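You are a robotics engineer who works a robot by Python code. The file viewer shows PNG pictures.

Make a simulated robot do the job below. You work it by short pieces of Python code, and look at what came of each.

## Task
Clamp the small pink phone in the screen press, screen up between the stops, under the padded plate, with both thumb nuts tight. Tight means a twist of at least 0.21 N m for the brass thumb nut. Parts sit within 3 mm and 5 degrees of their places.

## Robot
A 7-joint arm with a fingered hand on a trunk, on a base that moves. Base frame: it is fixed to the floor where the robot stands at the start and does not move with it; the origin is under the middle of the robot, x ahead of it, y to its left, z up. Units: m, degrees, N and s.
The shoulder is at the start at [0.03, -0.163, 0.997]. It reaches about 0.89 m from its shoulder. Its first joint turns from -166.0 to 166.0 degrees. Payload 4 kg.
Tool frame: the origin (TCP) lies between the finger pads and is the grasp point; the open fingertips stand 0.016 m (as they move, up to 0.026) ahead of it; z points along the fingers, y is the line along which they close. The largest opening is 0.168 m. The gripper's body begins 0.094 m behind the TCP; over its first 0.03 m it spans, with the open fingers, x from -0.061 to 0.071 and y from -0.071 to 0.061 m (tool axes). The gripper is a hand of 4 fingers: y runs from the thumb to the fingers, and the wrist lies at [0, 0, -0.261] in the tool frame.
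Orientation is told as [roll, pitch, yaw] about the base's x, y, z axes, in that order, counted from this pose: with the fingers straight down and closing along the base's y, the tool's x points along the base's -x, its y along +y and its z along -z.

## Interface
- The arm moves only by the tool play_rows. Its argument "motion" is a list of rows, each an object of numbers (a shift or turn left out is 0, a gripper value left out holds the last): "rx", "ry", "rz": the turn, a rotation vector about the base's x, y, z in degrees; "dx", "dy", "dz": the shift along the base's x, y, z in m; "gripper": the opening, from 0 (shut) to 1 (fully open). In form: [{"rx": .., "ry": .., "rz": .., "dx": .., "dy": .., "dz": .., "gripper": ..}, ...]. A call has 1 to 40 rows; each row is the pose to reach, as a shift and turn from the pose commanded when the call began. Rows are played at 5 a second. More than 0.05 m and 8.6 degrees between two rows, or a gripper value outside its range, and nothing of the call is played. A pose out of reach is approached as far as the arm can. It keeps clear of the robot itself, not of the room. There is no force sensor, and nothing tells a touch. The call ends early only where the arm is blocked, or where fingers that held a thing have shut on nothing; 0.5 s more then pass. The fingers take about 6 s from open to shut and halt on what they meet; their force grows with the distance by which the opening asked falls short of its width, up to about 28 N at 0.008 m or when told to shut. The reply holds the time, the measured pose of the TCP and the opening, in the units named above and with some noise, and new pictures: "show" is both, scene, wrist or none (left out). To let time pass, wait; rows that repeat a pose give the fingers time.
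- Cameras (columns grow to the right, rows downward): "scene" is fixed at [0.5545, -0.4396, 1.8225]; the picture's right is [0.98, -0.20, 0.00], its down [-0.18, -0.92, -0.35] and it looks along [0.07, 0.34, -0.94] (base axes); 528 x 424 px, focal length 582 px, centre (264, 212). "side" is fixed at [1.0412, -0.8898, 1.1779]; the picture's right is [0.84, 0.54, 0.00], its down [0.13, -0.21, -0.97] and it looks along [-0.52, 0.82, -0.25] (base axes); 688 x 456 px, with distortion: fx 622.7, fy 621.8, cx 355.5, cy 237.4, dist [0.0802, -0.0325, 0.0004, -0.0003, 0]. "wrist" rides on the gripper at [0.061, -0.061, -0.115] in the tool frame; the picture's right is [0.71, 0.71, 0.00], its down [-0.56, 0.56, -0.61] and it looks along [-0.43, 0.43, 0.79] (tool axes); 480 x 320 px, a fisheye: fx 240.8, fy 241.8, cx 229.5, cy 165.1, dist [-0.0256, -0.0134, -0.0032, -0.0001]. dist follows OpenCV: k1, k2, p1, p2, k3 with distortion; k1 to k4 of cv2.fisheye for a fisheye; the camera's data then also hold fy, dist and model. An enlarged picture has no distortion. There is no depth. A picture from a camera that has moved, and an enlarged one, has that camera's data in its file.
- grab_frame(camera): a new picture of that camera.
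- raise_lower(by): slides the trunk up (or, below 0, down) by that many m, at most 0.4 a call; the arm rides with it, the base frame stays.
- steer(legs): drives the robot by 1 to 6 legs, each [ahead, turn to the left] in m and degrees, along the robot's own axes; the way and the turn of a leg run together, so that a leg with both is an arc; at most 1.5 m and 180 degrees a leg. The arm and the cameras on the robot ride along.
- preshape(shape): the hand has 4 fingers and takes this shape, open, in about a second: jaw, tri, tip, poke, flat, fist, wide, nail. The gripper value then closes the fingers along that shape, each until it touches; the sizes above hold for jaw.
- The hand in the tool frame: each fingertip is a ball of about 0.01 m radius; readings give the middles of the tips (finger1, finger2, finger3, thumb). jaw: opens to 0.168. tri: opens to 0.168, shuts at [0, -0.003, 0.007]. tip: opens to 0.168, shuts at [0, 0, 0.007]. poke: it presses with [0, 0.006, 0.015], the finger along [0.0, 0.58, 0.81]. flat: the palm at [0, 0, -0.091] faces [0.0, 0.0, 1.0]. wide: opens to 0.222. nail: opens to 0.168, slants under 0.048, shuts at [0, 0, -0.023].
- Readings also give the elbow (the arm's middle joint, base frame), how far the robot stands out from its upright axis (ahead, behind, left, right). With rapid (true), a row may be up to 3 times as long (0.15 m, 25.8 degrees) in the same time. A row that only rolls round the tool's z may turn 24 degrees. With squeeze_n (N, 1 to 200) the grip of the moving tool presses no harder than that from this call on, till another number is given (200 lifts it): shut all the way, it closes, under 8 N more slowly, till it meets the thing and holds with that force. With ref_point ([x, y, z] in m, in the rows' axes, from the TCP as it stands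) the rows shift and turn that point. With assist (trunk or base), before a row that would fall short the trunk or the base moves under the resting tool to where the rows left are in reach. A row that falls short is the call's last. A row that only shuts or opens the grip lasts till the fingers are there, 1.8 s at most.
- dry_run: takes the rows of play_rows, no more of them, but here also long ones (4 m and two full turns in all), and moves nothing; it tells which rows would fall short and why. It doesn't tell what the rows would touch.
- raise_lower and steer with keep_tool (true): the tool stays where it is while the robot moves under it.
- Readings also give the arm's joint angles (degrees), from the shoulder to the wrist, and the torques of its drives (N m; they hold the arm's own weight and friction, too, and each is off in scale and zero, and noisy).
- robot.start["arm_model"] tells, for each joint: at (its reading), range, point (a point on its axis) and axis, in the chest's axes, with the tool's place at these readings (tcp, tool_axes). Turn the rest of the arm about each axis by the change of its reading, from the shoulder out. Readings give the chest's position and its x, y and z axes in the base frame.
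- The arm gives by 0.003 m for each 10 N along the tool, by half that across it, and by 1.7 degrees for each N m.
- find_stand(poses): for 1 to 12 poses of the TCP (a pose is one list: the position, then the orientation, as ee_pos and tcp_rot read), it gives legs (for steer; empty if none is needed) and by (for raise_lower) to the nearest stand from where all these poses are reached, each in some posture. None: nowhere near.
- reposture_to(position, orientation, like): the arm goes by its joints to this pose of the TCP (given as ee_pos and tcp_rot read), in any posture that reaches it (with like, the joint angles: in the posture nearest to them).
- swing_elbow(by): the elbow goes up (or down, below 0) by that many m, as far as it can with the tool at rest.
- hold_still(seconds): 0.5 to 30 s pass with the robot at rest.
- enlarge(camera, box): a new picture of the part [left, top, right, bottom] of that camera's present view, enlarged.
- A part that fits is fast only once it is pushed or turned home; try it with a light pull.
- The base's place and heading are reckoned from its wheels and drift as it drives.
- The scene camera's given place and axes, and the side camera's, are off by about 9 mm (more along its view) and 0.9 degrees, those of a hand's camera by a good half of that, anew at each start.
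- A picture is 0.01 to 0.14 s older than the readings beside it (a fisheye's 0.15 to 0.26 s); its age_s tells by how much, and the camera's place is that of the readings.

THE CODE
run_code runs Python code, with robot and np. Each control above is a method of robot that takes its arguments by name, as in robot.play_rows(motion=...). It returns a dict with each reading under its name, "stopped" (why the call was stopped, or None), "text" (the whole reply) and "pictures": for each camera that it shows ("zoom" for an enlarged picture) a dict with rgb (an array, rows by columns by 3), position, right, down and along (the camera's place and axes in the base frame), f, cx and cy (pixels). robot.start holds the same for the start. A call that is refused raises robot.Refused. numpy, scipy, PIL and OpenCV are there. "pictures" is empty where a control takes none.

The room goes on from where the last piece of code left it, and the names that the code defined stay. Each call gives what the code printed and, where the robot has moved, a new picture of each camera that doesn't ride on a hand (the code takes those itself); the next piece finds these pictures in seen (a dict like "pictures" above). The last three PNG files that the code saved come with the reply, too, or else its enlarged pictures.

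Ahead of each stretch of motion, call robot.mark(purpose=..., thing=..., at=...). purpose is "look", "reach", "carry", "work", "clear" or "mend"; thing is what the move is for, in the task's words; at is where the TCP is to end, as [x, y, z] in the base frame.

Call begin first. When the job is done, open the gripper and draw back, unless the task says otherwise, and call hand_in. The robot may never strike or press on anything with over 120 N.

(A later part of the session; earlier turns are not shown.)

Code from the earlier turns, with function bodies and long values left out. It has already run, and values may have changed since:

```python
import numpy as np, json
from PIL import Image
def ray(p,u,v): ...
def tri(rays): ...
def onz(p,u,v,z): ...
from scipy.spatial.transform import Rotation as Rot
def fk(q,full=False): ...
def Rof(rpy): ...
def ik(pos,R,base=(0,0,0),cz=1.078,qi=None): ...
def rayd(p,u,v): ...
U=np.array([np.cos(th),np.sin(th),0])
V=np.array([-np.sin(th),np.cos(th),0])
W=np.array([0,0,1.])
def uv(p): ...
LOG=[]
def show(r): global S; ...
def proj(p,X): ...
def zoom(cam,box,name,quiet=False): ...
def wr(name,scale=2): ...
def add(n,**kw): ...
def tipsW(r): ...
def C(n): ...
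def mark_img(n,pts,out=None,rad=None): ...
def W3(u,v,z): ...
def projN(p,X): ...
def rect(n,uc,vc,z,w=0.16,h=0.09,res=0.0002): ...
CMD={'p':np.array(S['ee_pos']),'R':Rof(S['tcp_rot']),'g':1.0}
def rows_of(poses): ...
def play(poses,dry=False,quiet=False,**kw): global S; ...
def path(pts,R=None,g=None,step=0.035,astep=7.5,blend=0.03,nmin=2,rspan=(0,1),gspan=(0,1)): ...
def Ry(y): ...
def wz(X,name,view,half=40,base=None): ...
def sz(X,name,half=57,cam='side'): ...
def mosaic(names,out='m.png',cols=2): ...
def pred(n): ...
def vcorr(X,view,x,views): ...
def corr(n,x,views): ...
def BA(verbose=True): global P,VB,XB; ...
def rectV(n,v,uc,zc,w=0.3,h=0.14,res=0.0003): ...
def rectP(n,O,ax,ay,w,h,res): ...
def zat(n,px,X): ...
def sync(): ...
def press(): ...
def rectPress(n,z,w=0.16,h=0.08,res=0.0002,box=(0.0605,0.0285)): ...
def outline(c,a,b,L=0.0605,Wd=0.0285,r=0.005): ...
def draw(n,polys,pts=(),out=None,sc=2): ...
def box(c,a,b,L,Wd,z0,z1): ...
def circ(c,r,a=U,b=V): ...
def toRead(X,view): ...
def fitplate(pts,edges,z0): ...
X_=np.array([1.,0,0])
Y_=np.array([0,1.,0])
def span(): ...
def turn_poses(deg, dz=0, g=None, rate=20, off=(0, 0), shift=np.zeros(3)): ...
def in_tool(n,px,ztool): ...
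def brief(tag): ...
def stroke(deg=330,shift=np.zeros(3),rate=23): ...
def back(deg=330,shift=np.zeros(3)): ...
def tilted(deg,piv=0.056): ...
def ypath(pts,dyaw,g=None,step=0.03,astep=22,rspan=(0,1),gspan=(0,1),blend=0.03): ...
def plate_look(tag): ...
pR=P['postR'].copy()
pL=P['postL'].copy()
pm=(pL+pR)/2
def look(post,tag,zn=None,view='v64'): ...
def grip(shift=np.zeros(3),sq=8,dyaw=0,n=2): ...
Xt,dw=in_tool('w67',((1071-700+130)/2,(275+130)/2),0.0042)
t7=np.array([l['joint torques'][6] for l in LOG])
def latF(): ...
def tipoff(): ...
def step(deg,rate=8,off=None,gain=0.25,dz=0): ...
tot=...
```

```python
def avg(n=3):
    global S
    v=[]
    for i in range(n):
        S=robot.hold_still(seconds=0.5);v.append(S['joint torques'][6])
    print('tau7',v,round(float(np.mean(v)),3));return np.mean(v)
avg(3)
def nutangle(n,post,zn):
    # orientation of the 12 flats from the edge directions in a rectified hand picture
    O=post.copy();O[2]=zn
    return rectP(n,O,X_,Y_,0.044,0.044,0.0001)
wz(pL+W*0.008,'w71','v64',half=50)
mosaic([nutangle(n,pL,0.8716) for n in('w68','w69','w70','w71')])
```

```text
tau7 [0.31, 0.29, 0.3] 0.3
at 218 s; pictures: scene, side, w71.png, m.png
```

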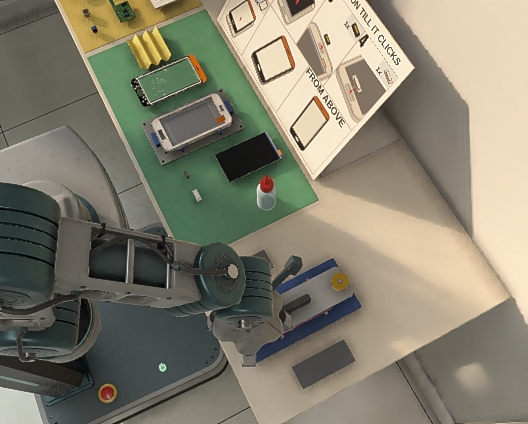

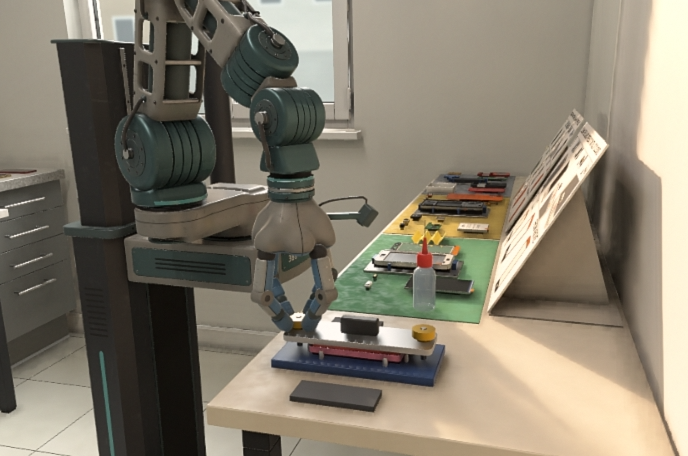

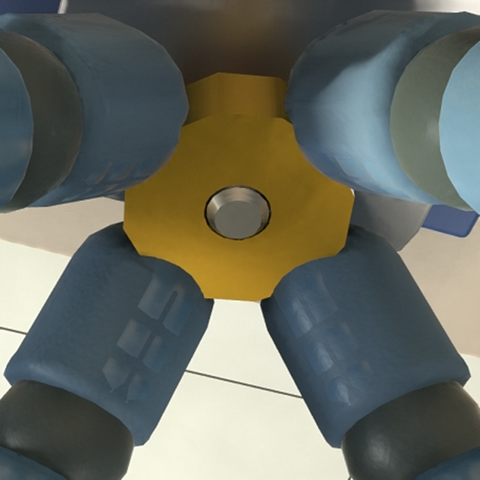

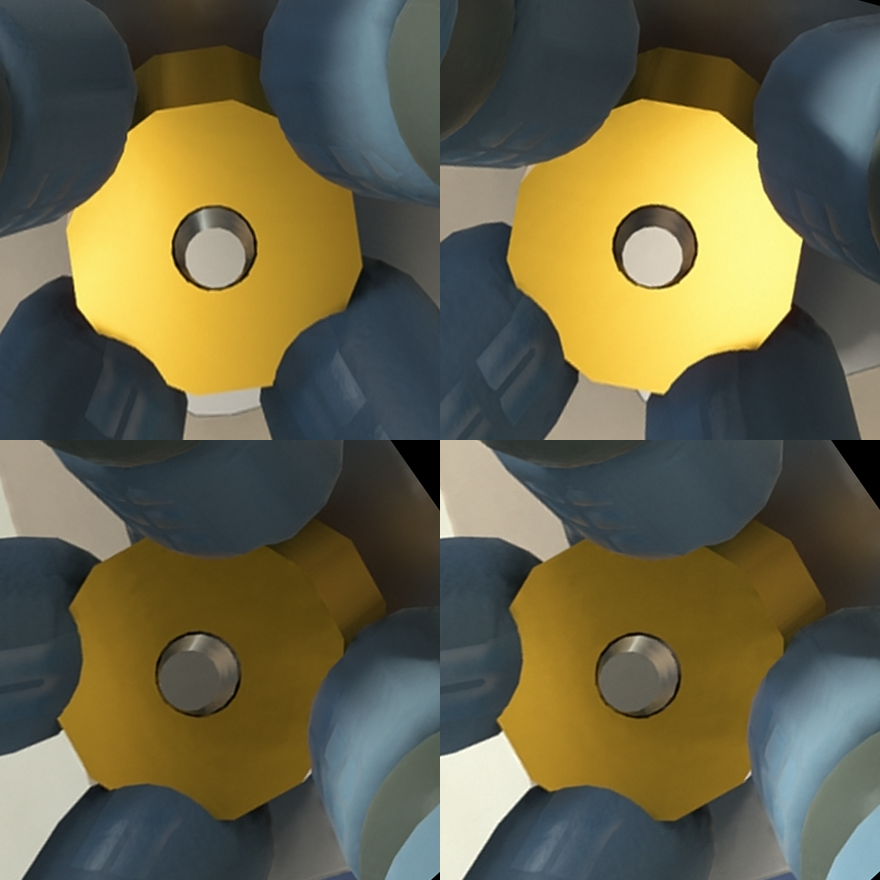

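```python
robot.mark(purpose='clear',thing='brass thumb nut',at=list(map(float,CMD['p']+W*0.04)))
r=play([(CMD['p'],CMD['R'],0.040/0.168)],quiet=True);brief('open')
tR=W3(0.6306,-0.4157,0.8753)
robot.mark(purpose='reach',thing='brass thumb nut',at=list(map(float,tR)))
a=CMD['p'].copy();a[2]=0.915
R_=Ry(-71.2)
r=play(path([a,tR+W*0.04,tR+W*0.020],R_,step=0.025,astep=8.3,rspan=(0.04,1),blend=0.018))
e=np.array(S['ee_pos'])-CMD['p']
assert r['stopped'] is None and np.linalg.norm(e[:2])<0.003
r=play(path([tR-e*0.5],step=0.008))
look(pR,'72',0.872,'v16');plate_look('72')
```

```text
open t 219.4 None uv [ 0.459  -0.4194  0.874 ] yaw 169.9 q7 92.1 tau [-8.44, -4.49, -0.03, -0.06, 0.0] span [0.0569 0.0569] chest 1.0764
t 224.1 stopped None pos [0.7204, -0.2258, 0.896] uv [ 0.6317 -0.4134  0.896 ] rot [0.2, 0.1, -71.6] w 0.0401
 q [81.7, -67.0, 24.6, 102.0, -0.3, 53.3, -18.0] tau [0.64, 0.49, -12.86, -5.3, 0.09, -0.01, 0.02] chest [0.204, -0.091, 1.0751]
 tips [[0.03, 0.0003, 0.0073], [0.0004, 0.029, 0.0059], [-0.03, -0.0002, 0.0076], [0.0004, -0.0286, 0.0062]]
 err mm [0.4 2.5 0.7]
t 225.4 stopped None pos [0.7194, -0.2277, 0.8763] uv [ 0.6302 -0.415   0.8763] rot [0.1, 0.2, -71.5] w 0.0401
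 q [81.8, -66.9, 26.7, 103.2, -0.3, 50.0, -18.3] tau [0.08, 0.51, -12.62, -5.33, 0.0, -0.01, 0.01] chest [0.2039, -0.0911, 1.0751]
 tips [[0.03, 0.0003, 0.0073], [0.0004, 0.029, 0.0059], [-0.03, -0.0002, 0.0076], [0.0004, -0.0286, 0.0062]]
 err mm [-0.3  1.8  1.4]
drawn top 0.872
at 225 s; pictures: scene, side, look.png, d72a.png, d72b.png
```

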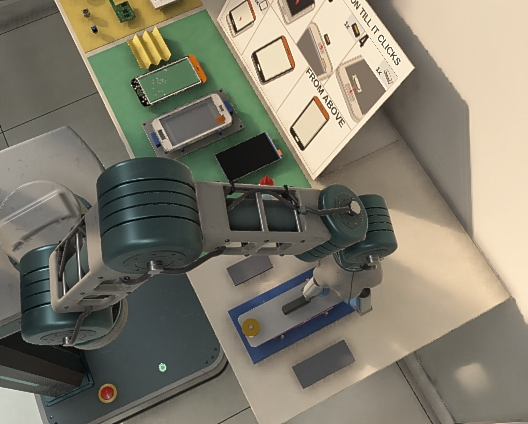

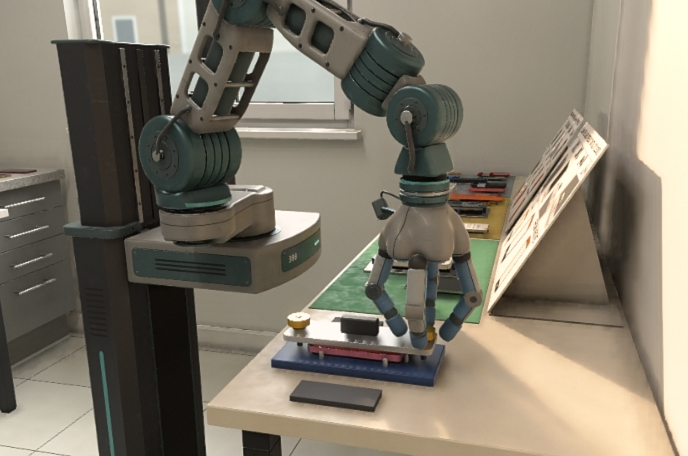

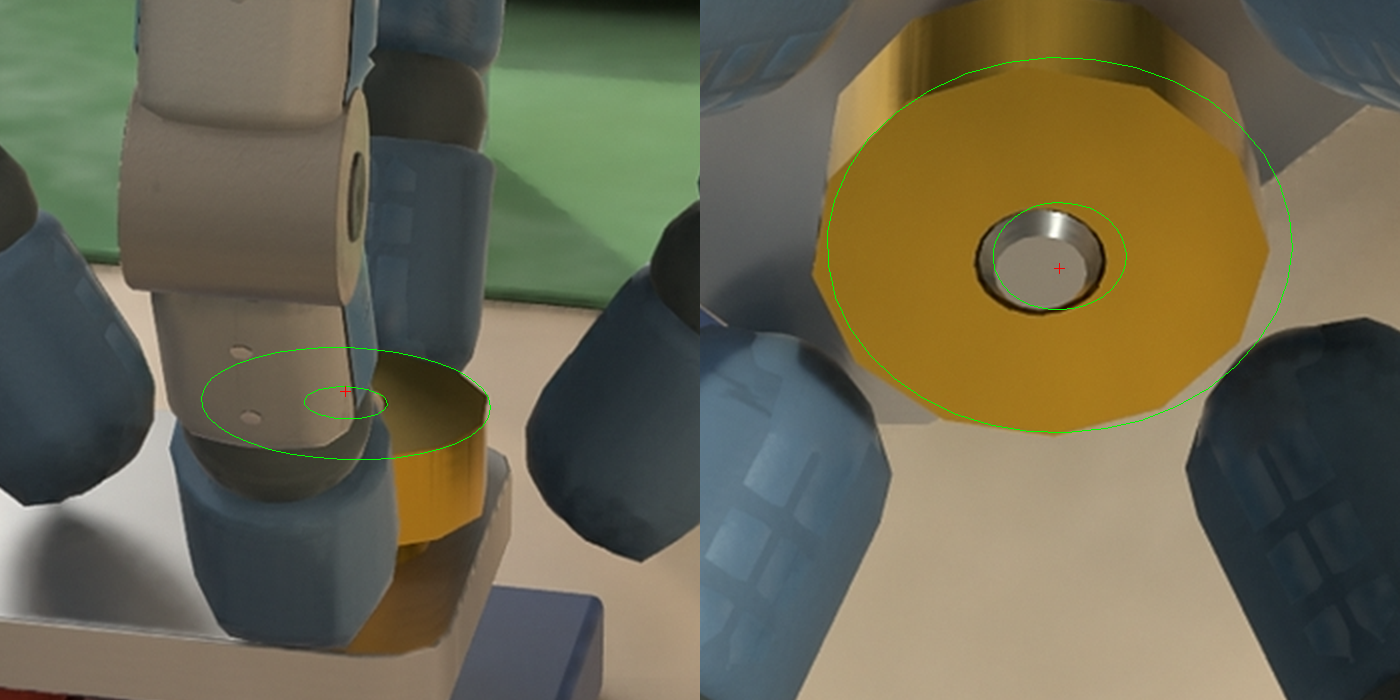

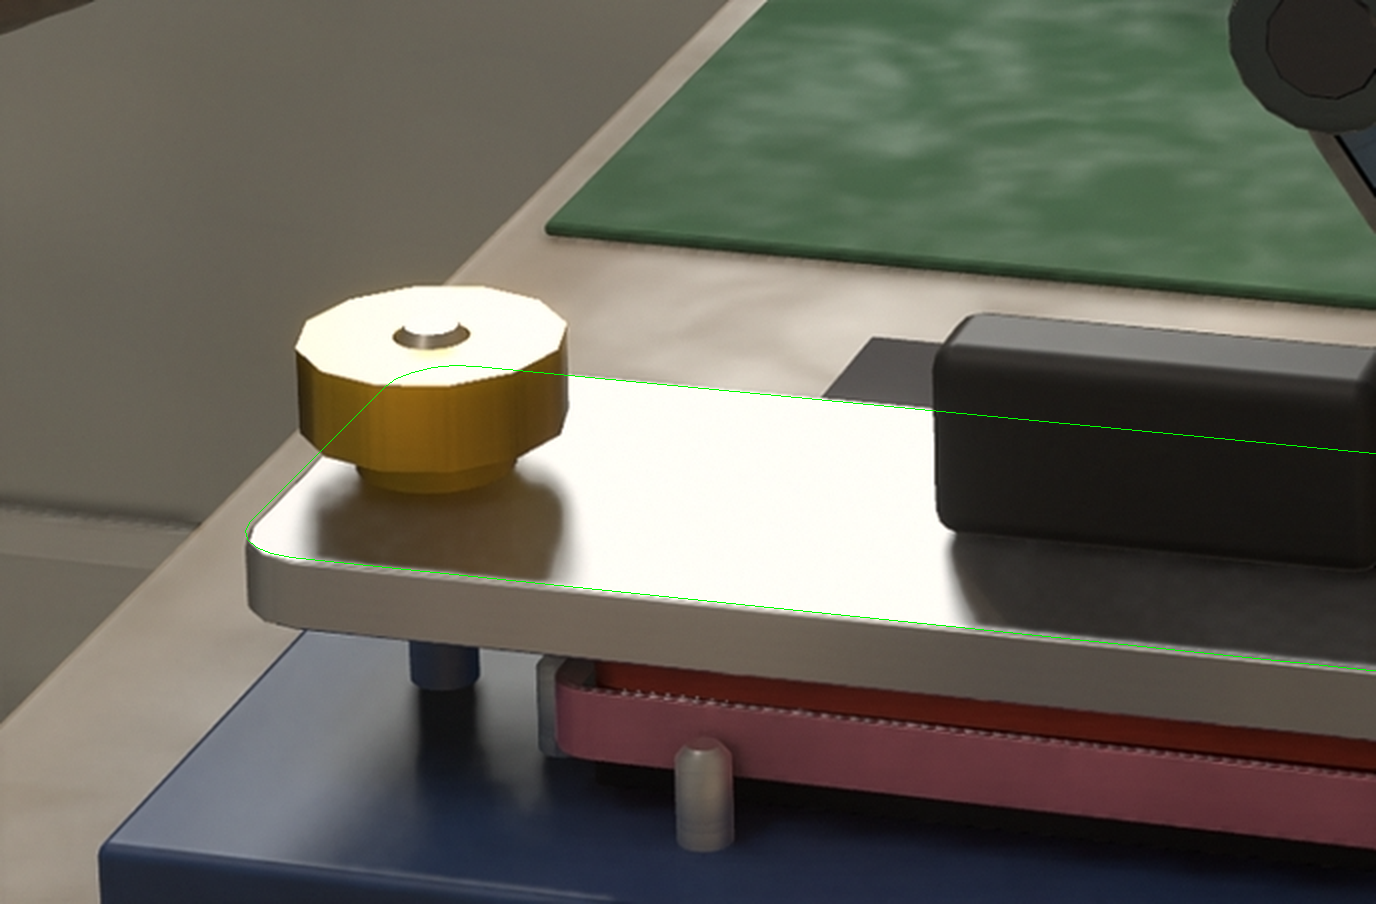

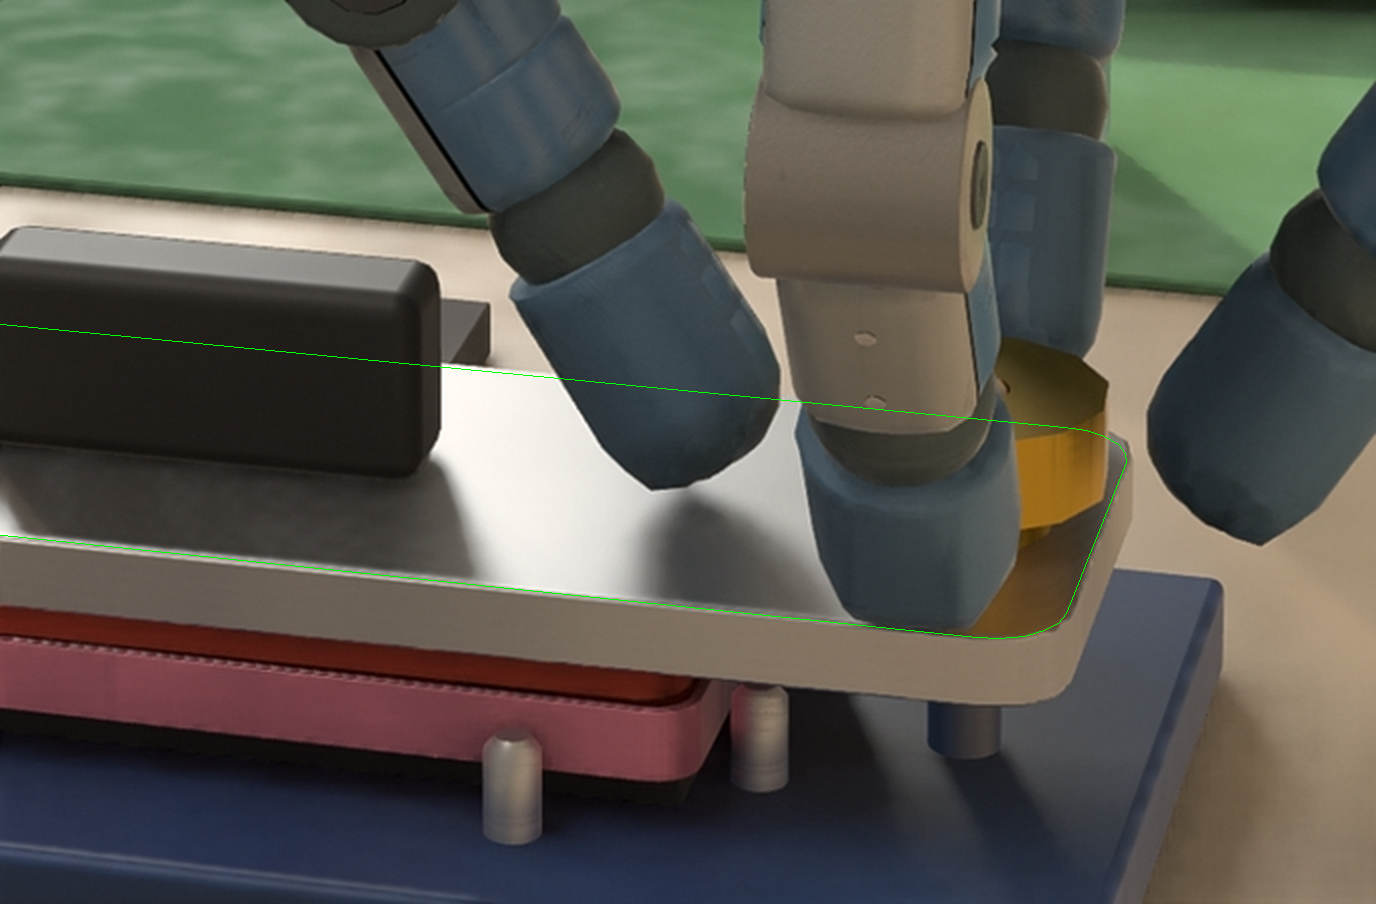

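```python
robot.mark(purpose='work',thing='brass thumb nut',at=list(map(float,CMD['p'])))
grip(sq=14);brief('grip');print(tipoff())
tot=0
while S['joint torques'][6]<0.17 and tot<130:
    step(15,rate=8,gain=0.2);tot+=15
while S['joint torques'][6]<0.29 and tot<165:
    step(8,rate=4,gain=0.2);tot+=8
print(tot);avg(2)
look(pR,'73',0.8716,'v16')
mosaic([nutangle(n,pR,0.8718) for n in('w72','w73')])
```

```text
grip t 226.7 None uv [ 0.6306 -0.4148  0.8759] yaw -71.6 q7 -18.2 tau [-13.32, -4.93, -0.11, 0.32, -0.01] span [0.041  0.0406] chest 1.0751
(np.float64(-0.0003999999999999993), np.float64(0.000700000000000001))
step t 227.6 None uv [ 0.6307 -0.4147  0.8757] yaw -86.3 q7 -3.8 tau [-12.67, -4.98, 0.09, 0.05, 0.13] span [0.041  0.0406] chest 1.0751
   F [0.3 0.2] off [-0.0004  0.0007] yaw err -0.1
step t 228.5 None uv [ 0.631  -0.4147  0.8756] yaw -101.3 q7 11.6 tau [-12.88, -5.46, 0.11, 0.04, 0.14] span [0.041  0.0415] chest 1.0774
   F [0.2 0.3] off [-0.0004  0.0001] yaw err -0.1
step t 229.4 None uv [ 0.6311 -0.4147  0.8755] yaw -116.2 q7 26.4 tau [-12.54, -4.93, -0.04, 0.16, 0.09] span [0.041  0.0403] chest 1.0774
   F [ 0.5 -0.4] off [-0.0004  0.0007] yaw err 0.0
step t 230.2 None uv [ 0.6308 -0.4155  0.8758] yaw -131.1 q7 41.1 tau [-13.15, -4.83, 0.75, 0.04, 0.17] span [0.041  0.0403] chest 1.0773
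   F [1.  2.8] off [-0.0004  0.0007] yaw err 0.1
step t 230.9 None uv [ 0.6309 -0.4154  0.8757] yaw -139.1 q7 48.8 tau [-12.56, -4.91, 0.28, -0.01, 0.21] span [0.041  0.0403] chest 1.0774
   F [0.3 1. ] off [-0.0004  0.0007] yaw err 0.1
step t 231.7 None uv [ 0.6309 -0.4154  0.8757] yaw -147.0 q7 56.6 tau [-12.65, -4.87, 0.2, 0.17, 0.21] span [0.041  0.0403] chest 1.0774
   F [0.8 0.5] off [-0.0004  0.0007] yaw err 0.2
step t 232.5 None uv [ 0.631  -0.4154  0.8757] yaw -154.8 q7 64.5 tau [-12.74, -4.82, -0.02, -0.01, 0.27] span [0.041  0.0403] chest 1.0758
   F [-0.1 -0.1] off [-0.0004  0.0007] yaw err 0.4
step t 233.2 None uv [ 0.6311 -0.4154  0.8757] yaw -162.8 q7 72.3 tau [-12.57, -4.85, 0.23, -0.03, 0.31] span [0.041  0.0403] chest 1.0758
   F [0.1 0.8] off [-0.0004  0.0007] yaw err 0.4
92
tau7 [0.25, 0.26] 0.255
drawn top 0.8716
at 234 s; pictures: scene, side, look.png, m.png
```

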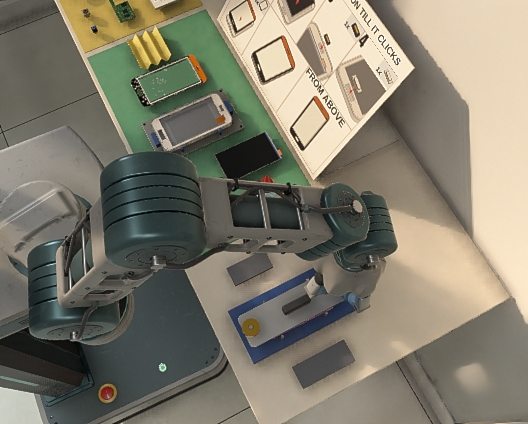

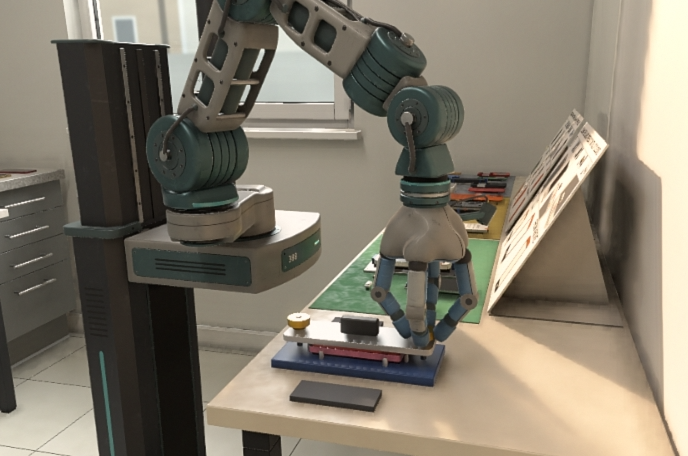

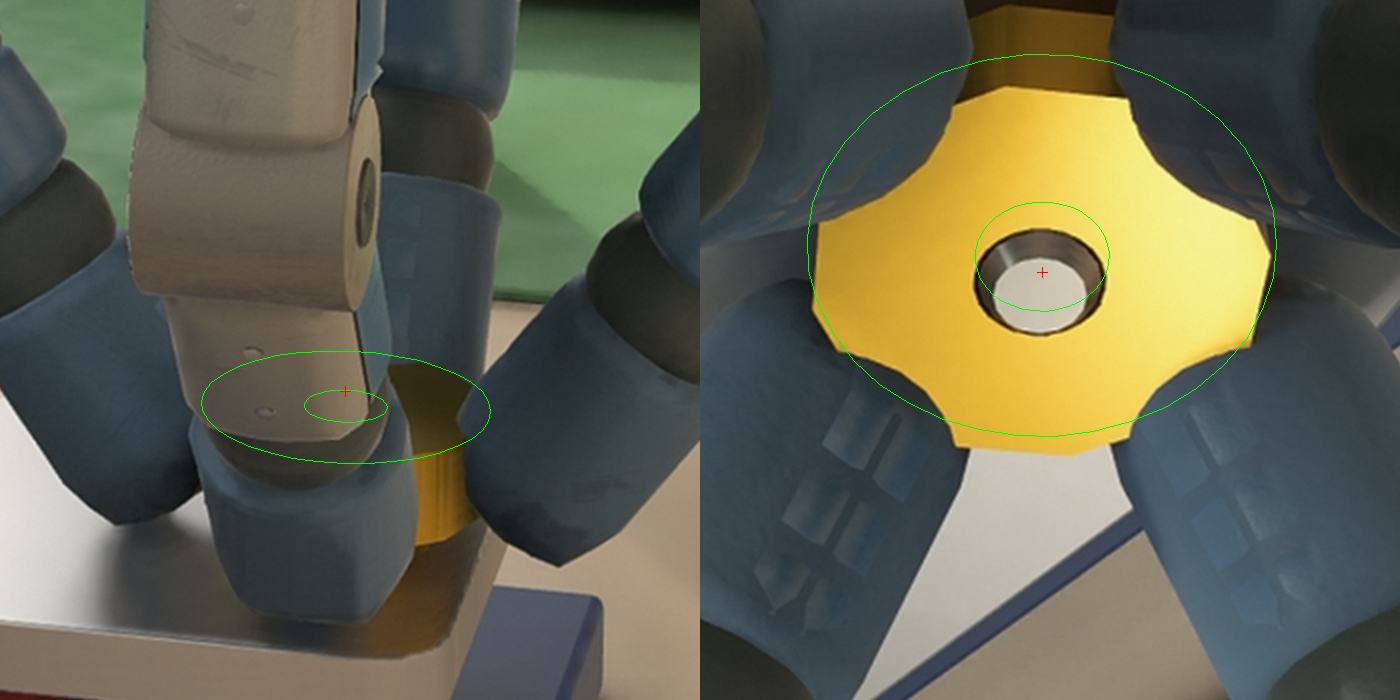

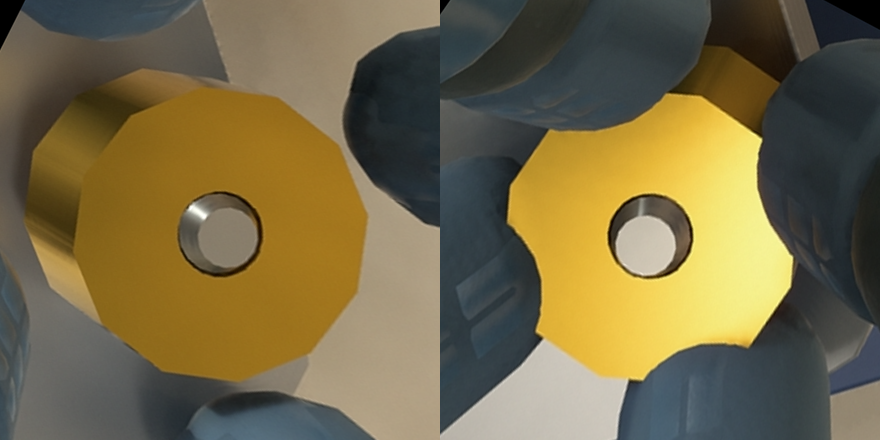

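```python
step(14,rate=5,gain=0.2);m_=avg(3)
look(pR,'74',0.8716,'v16')
mosaic([nutangle(n,pR,0.8718) for n in('w73','w74')])
```

```text
step t 235.3 None uv [ 0.6312 -0.4155  0.8756] yaw -176.7 q7 86.0 tau [-12.55, -5.07, -0.3, -0.09, 0.38] span [0.041  0.0403] chest 1.0758
   F [-0.7 -1.1] off [-0.0004  0.0007] yaw err 0.5
tau7 [0.33, 0.35, 0.38] 0.353
drawn top 0.8716
at 237 s; pictures: scene, side, look.png, m.png
```

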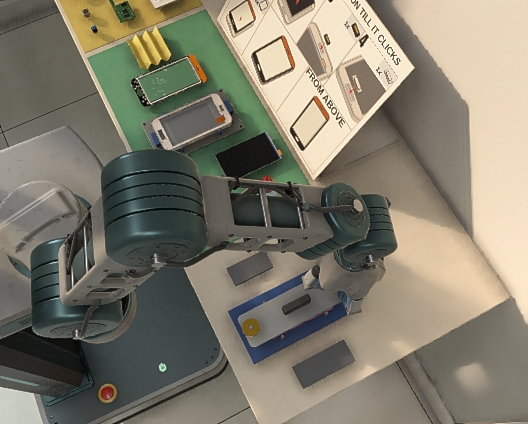

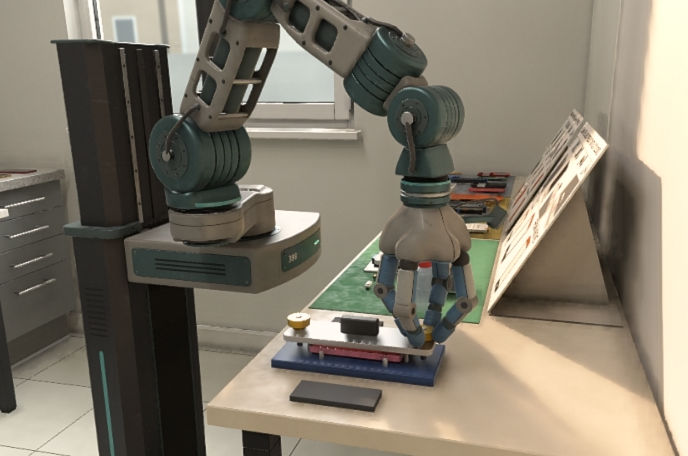

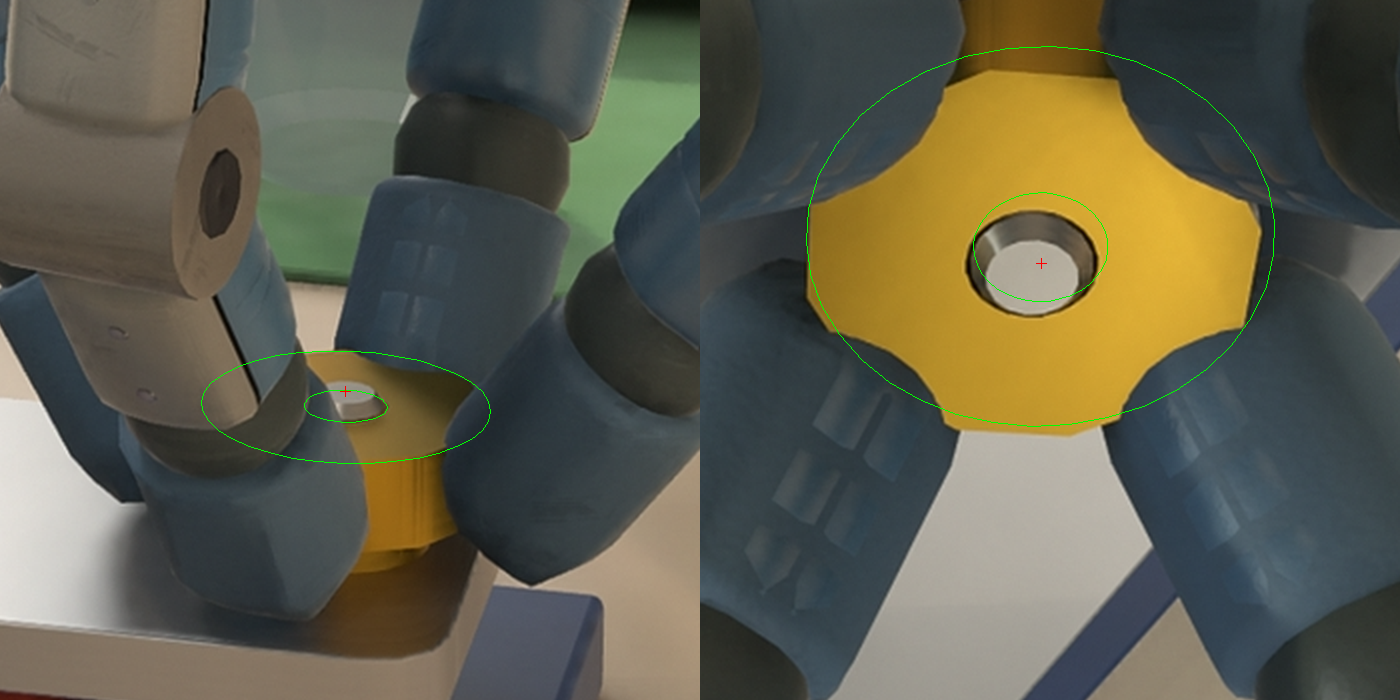

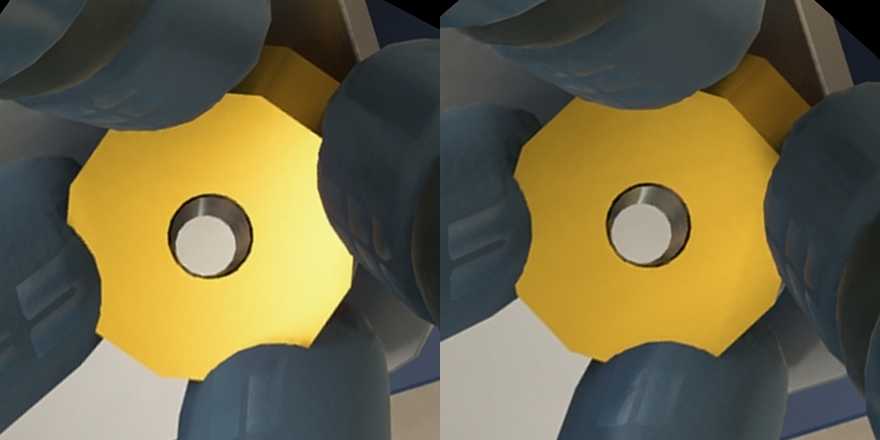

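```python
robot.mark(purpose='clear',thing='brass thumb nut',at=list(map(float,CMD['p']+W*0.04)))
r=play([(CMD['p'],CMD['R'],0.040/0.168)],quiet=True);brief('open')
tL=W3(0.4630,-0.4186,0.8754)
robot.mark(purpose='reach',thing='brass thumb nut',at=list(map(float,tL)))
a=CMD['p'].copy();a[2]=0.915
r=play(path([a,tL+W*0.04,tL+W*0.020],Ry(-151.5),step=0.028,rspan=(0.1,0.9),blend=0.018))
e=np.array(S['ee_pos'])-CMD['p']
assert r['stopped'] is None and np.linalg.norm(e[:2])<0.003
r=play(path([tL-e*0.5],step=0.008))
look(pL,'75',0.8716,'v64')
```

```text
open t 238.1 None uv [ 0.6319 -0.4138  0.8751] yaw -177.2 q7 86.6 tau [-12.53, -5.17, -0.02, 0.07, -0.01] span [0.059  0.0591] chest 1.0758
t 240.7 stopped None pos [0.5583, -0.2748, 0.8984] uv [ 0.4624 -0.4164  0.8984] rot [0.0, 0.3, -151.4] w 0.0398
 q [93.0, -70.0, 0.7, 134.9, -0.2, 44.2, 53.5] tau [0.27, 0.27, -7.35, -4.77, 0.05, -0.08, 0.03] chest [0.2031, -0.0921, 1.0758]
 tips [[0.0291, 0.0002, 0.0057], [-0.0003, 0.0292, 0.0066], [-0.0299, -0.0005, 0.006], [0.0006, -0.0289, 0.007]]
 err mm [-1.2  1.9  3. ]
t 241.7 stopped None pos [0.5604, -0.2772, 0.8757] uv [ 0.4638 -0.4193  0.8757] rot [0.0, 0.0, -151.6] w 0.0398
 q [97.2, -74.9, 6.6, 133.2, -0.1, 40.1, 54.2] tau [0.28, 0.17, -8.29, -4.16, 0.0, 0.0, -0.03] chest [0.2033, -0.0921, 1.076]
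 tips [[0.0291, 0.0002, 0.0057], [-0.0003, 0.0292, 0.0066], [-0.0299, -0.0005, 0.006], [0.0006, -0.0289, 0.007]]
 err mm [0.3 0.5 1.8]
drawn top 0.8716
at 242 s; pictures: scene, side, look.png
```

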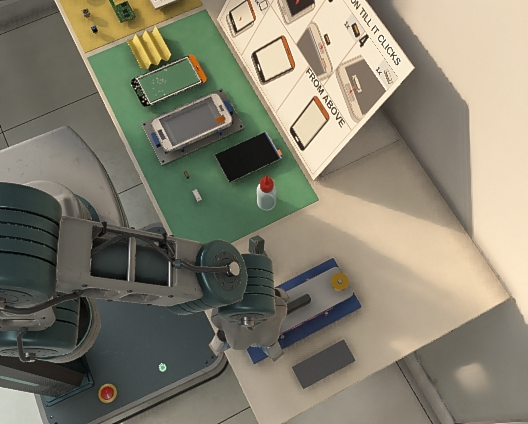

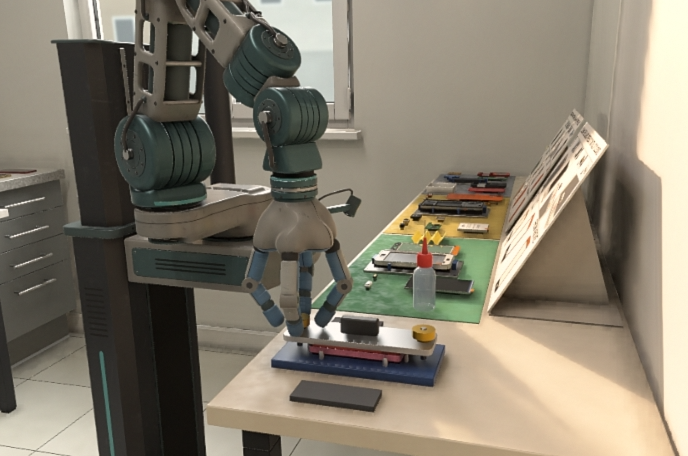

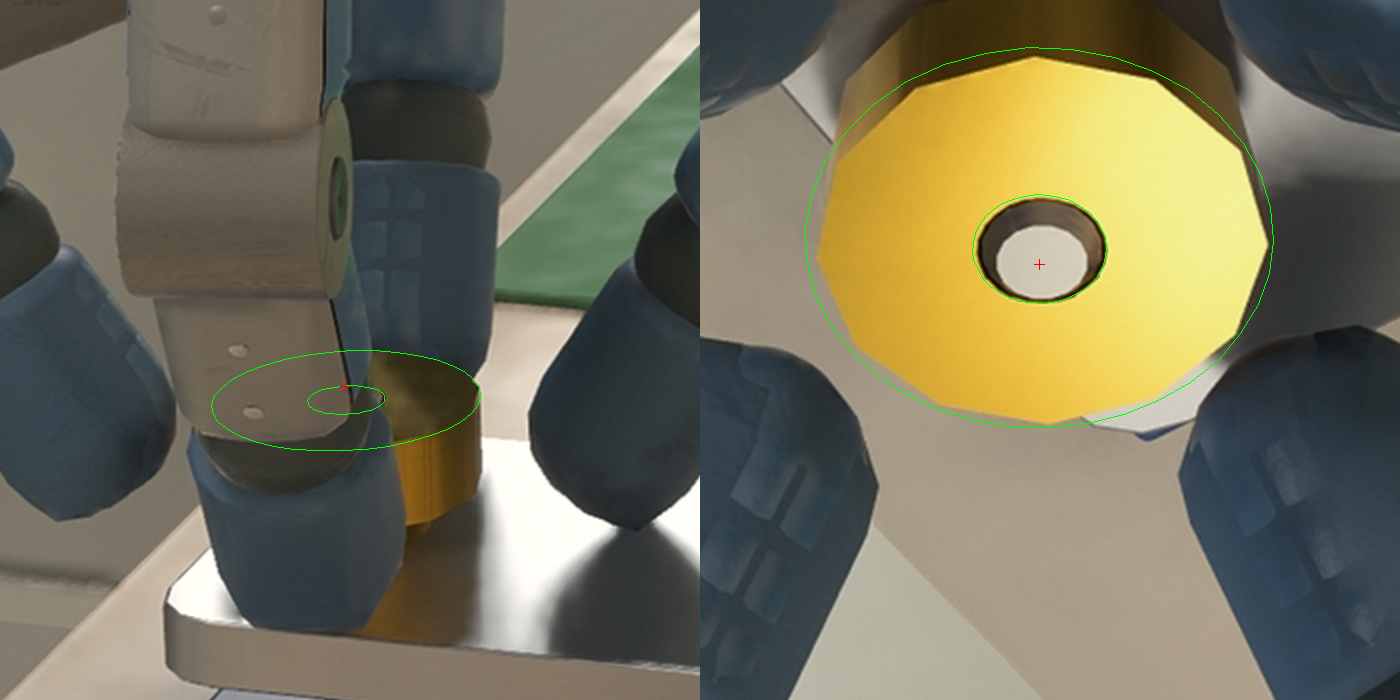

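```python
robot.mark(purpose='work',thing='brass thumb nut',at=list(map(float,CMD['p'])))
grip(sq=14,n=3);brief('grip');print(tipoff())
tot=0
while tot<40:
    step(7,rate=3.5,gain=0.2);tot+=7
    if S['joint torques'][6]>=0.31: break
m_=avg(2)
look(pL,'76',0.8716,'v64')
mosaic([nutangle(n,pL,0.8716) for n in('w75','w76')])
```

```text
grip t 243.5 None uv [ 0.464  -0.4189  0.8755] yaw -151.4 q7 54.0 tau [-8.65, -4.54, -0.43, 0.29, 0.11] span [0.042  0.0414] chest 1.0759
(np.float64(-0.00010000000000000113), np.float64(0.0015000000000000013))
step t 244.3 None uv [ 0.464  -0.419   0.8755] yaw -157.8 q7 60.3 tau [-8.22, -4.74, 0.01, 0.2, 0.49] span [0.042  0.0414] chest 1.076
   F [ 0.7 -0.3] off [-0.0001  0.0015] yaw err 0.7
tau7 [0.43, 0.45] 0.44
drawn top 0.8716
at 245 s; pictures: scene, side, look.png, m.png
```

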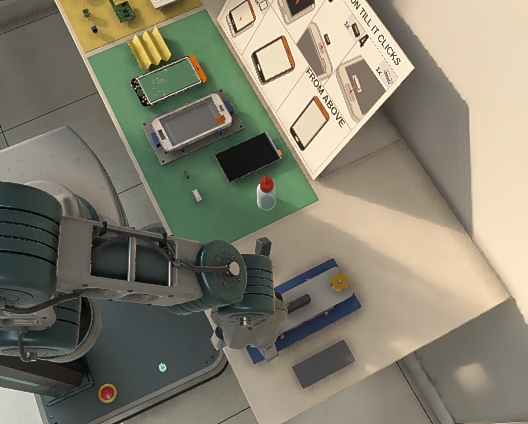

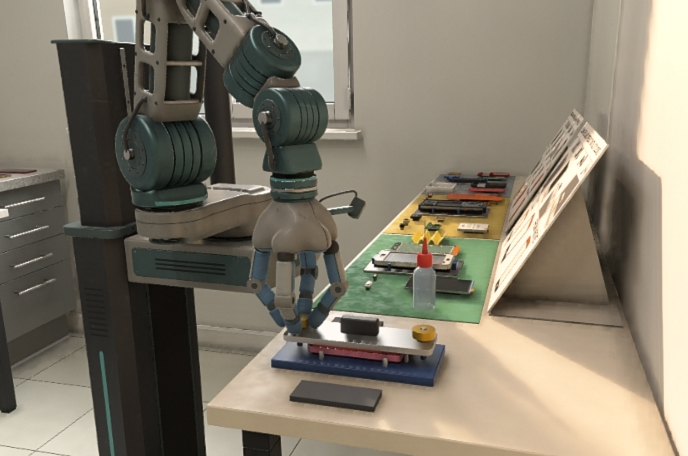

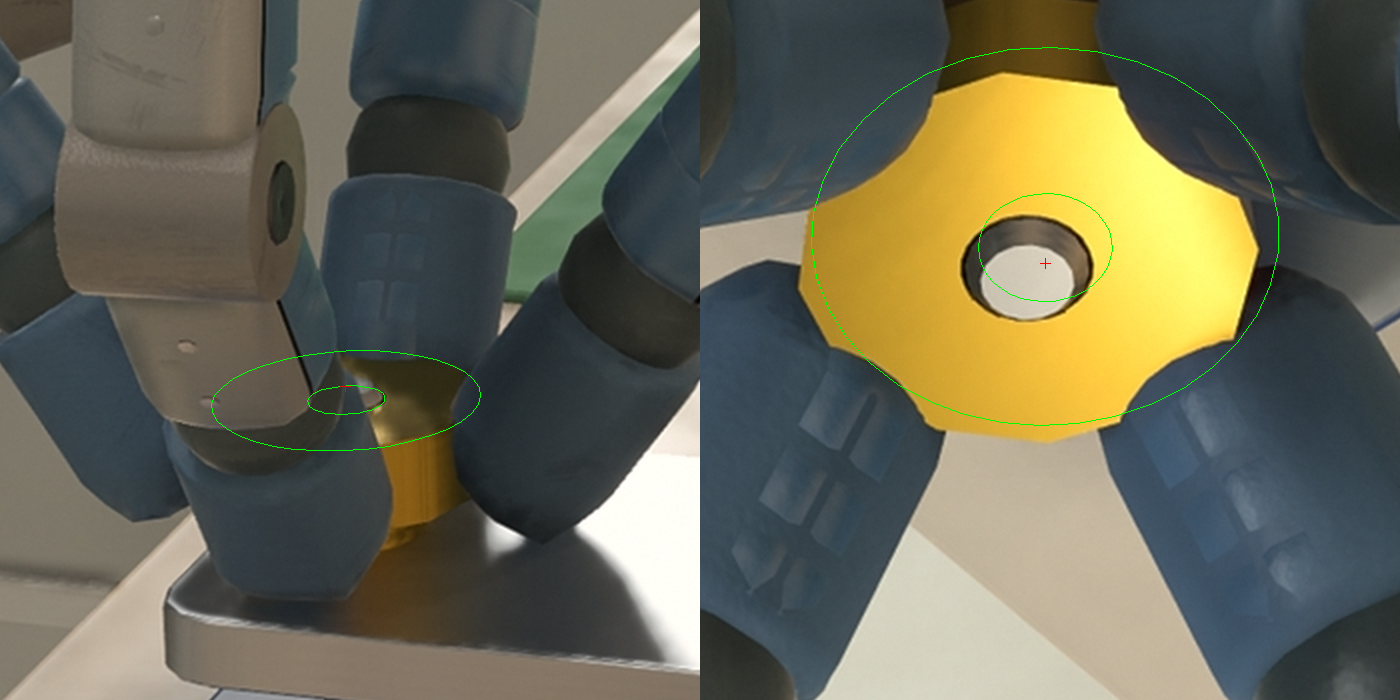

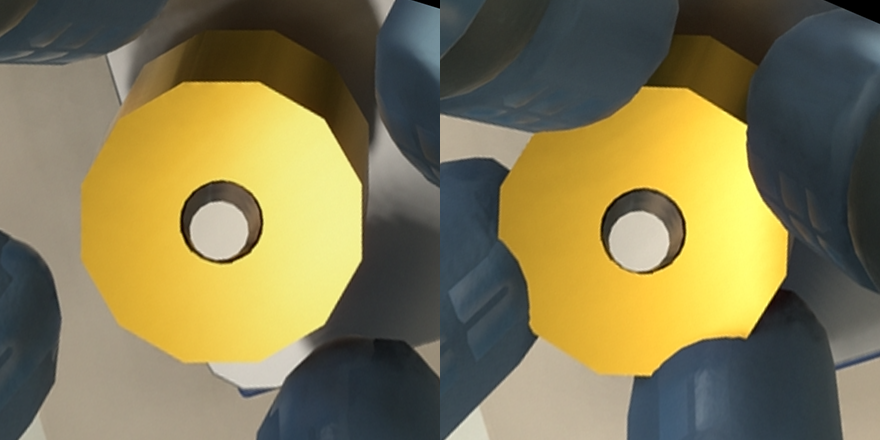

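```python
end=CMD['p']+W*0.17-U*0.04-V*0.02
robot.mark(purpose='clear',thing='brass thumb nut',at=list(map(float,end)))
r=play([(CMD['p'],CMD['R'],0.040/0.168)],quiet=True);brief('open')
r=play(path([CMD['p']+W*0.07,end],g=1.0,step=0.02,gspan=(0.3,0.8),nmin=16),squeeze_n=200)
show(robot.hold_still(seconds=2.0))
zoom('side',[265,280,455,405],'d77',True)
sz(pm,'s77',half=75,cam='scene')
Image.fromarray(rectPress('s77',0.8567,w=0.24,h=0.11,box=(0.0975,0.0285))).save('r.png')
```

```text
open t 246.6 None uv [ 0.4639 -0.4191  0.8756] yaw -158.5 q7 61.0 tau [-8.42, -4.7, 0.01, 0.01, 0.02] span [0.0583 0.0571] chest 1.0759
t 250.3 stopped None pos [0.5279, -0.3066, 1.045] uv [ 0.4245 -0.4388  1.045 ] rot [0.1, 0.2, -158.5] w 0.1673
 q [98.5, -68.7, -14.6, 118.3, -0.2, 76.1, 53.8] tau [-0.23, -0.01, -5.73, -6.07, 0.07, 0.1, 0.06] chest [0.2032, -0.0921, 1.0759]
 tips [[0.0922, -0.0003, 0.0073], [0.0001, 0.0933, 0.0057], [-0.0928, -0.0001, 0.0061], [0.0001, -0.0932, 0.0072]]
 err mm [0.6 1.5 1.1]
t 252.3 stopped None pos [0.528, -0.3064, 1.0449] uv [ 0.4246 -0.4386  1.0449] rot [0.1, 0.2, -158.5] w 0.1673
 q [98.5, -68.8, -14.6, 118.3, -0.1, 76.1, 53.8] tau [0.11, 0.46, -5.57, -6.33, 0.01, 0.03, 0.01] chest [0.2032, -0.0921, 1.0759]
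 tips [[0.0922, -0.0003, 0.0073], [0.0001, 0.0933, 0.0057], [-0.0928, -0.0001, 0.0061], [0.0001, -0.0932, 0.0072]]
at 252 s; pictures: scene, side, d77.png, s77.png, r.png
```

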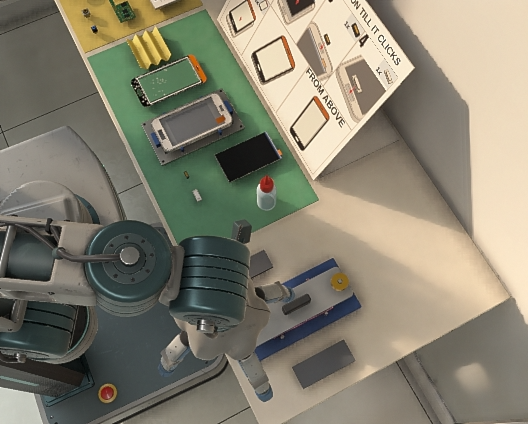

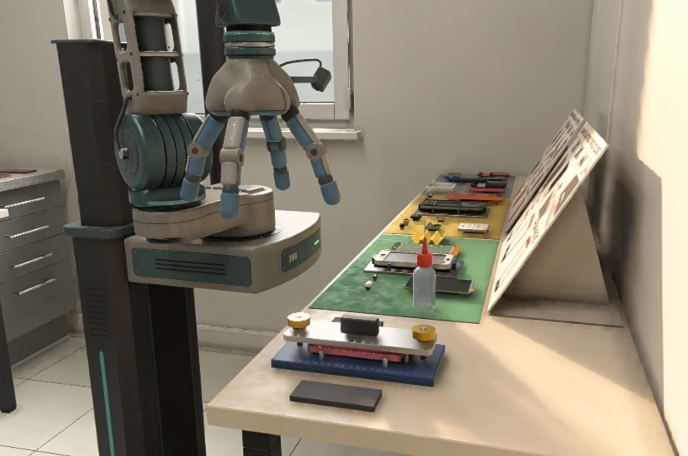

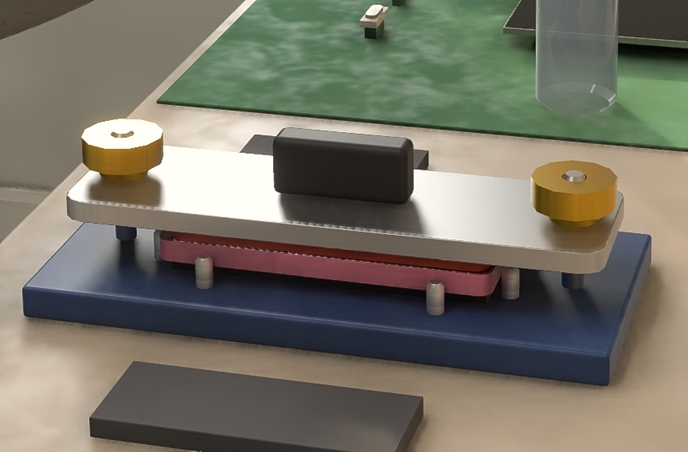

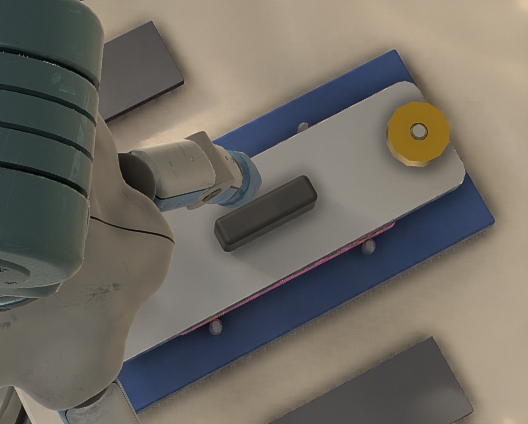

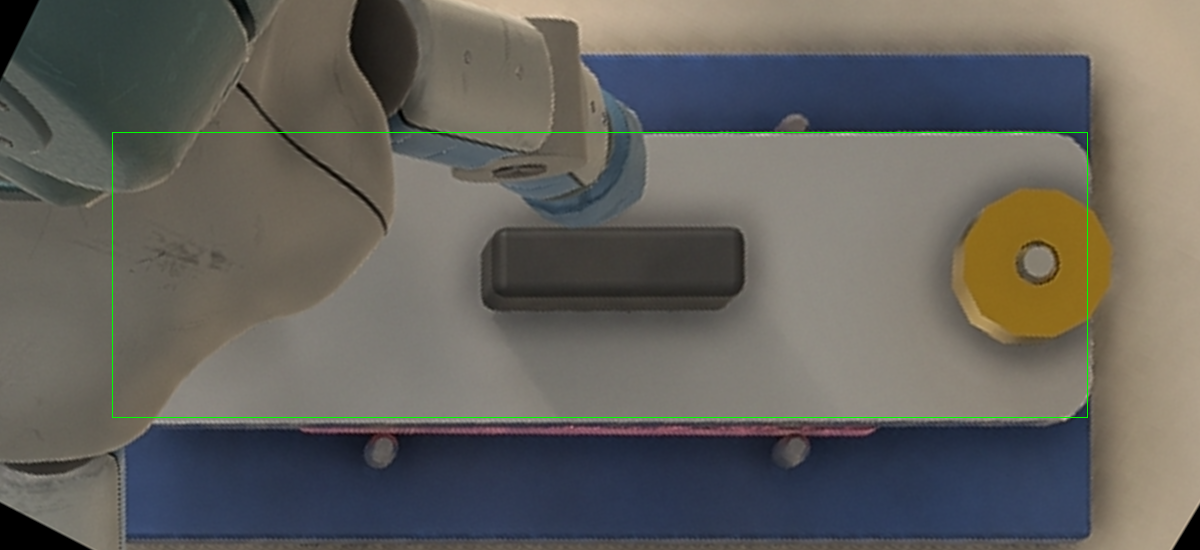

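Request:
hand_in()

```text
Handed in.
```

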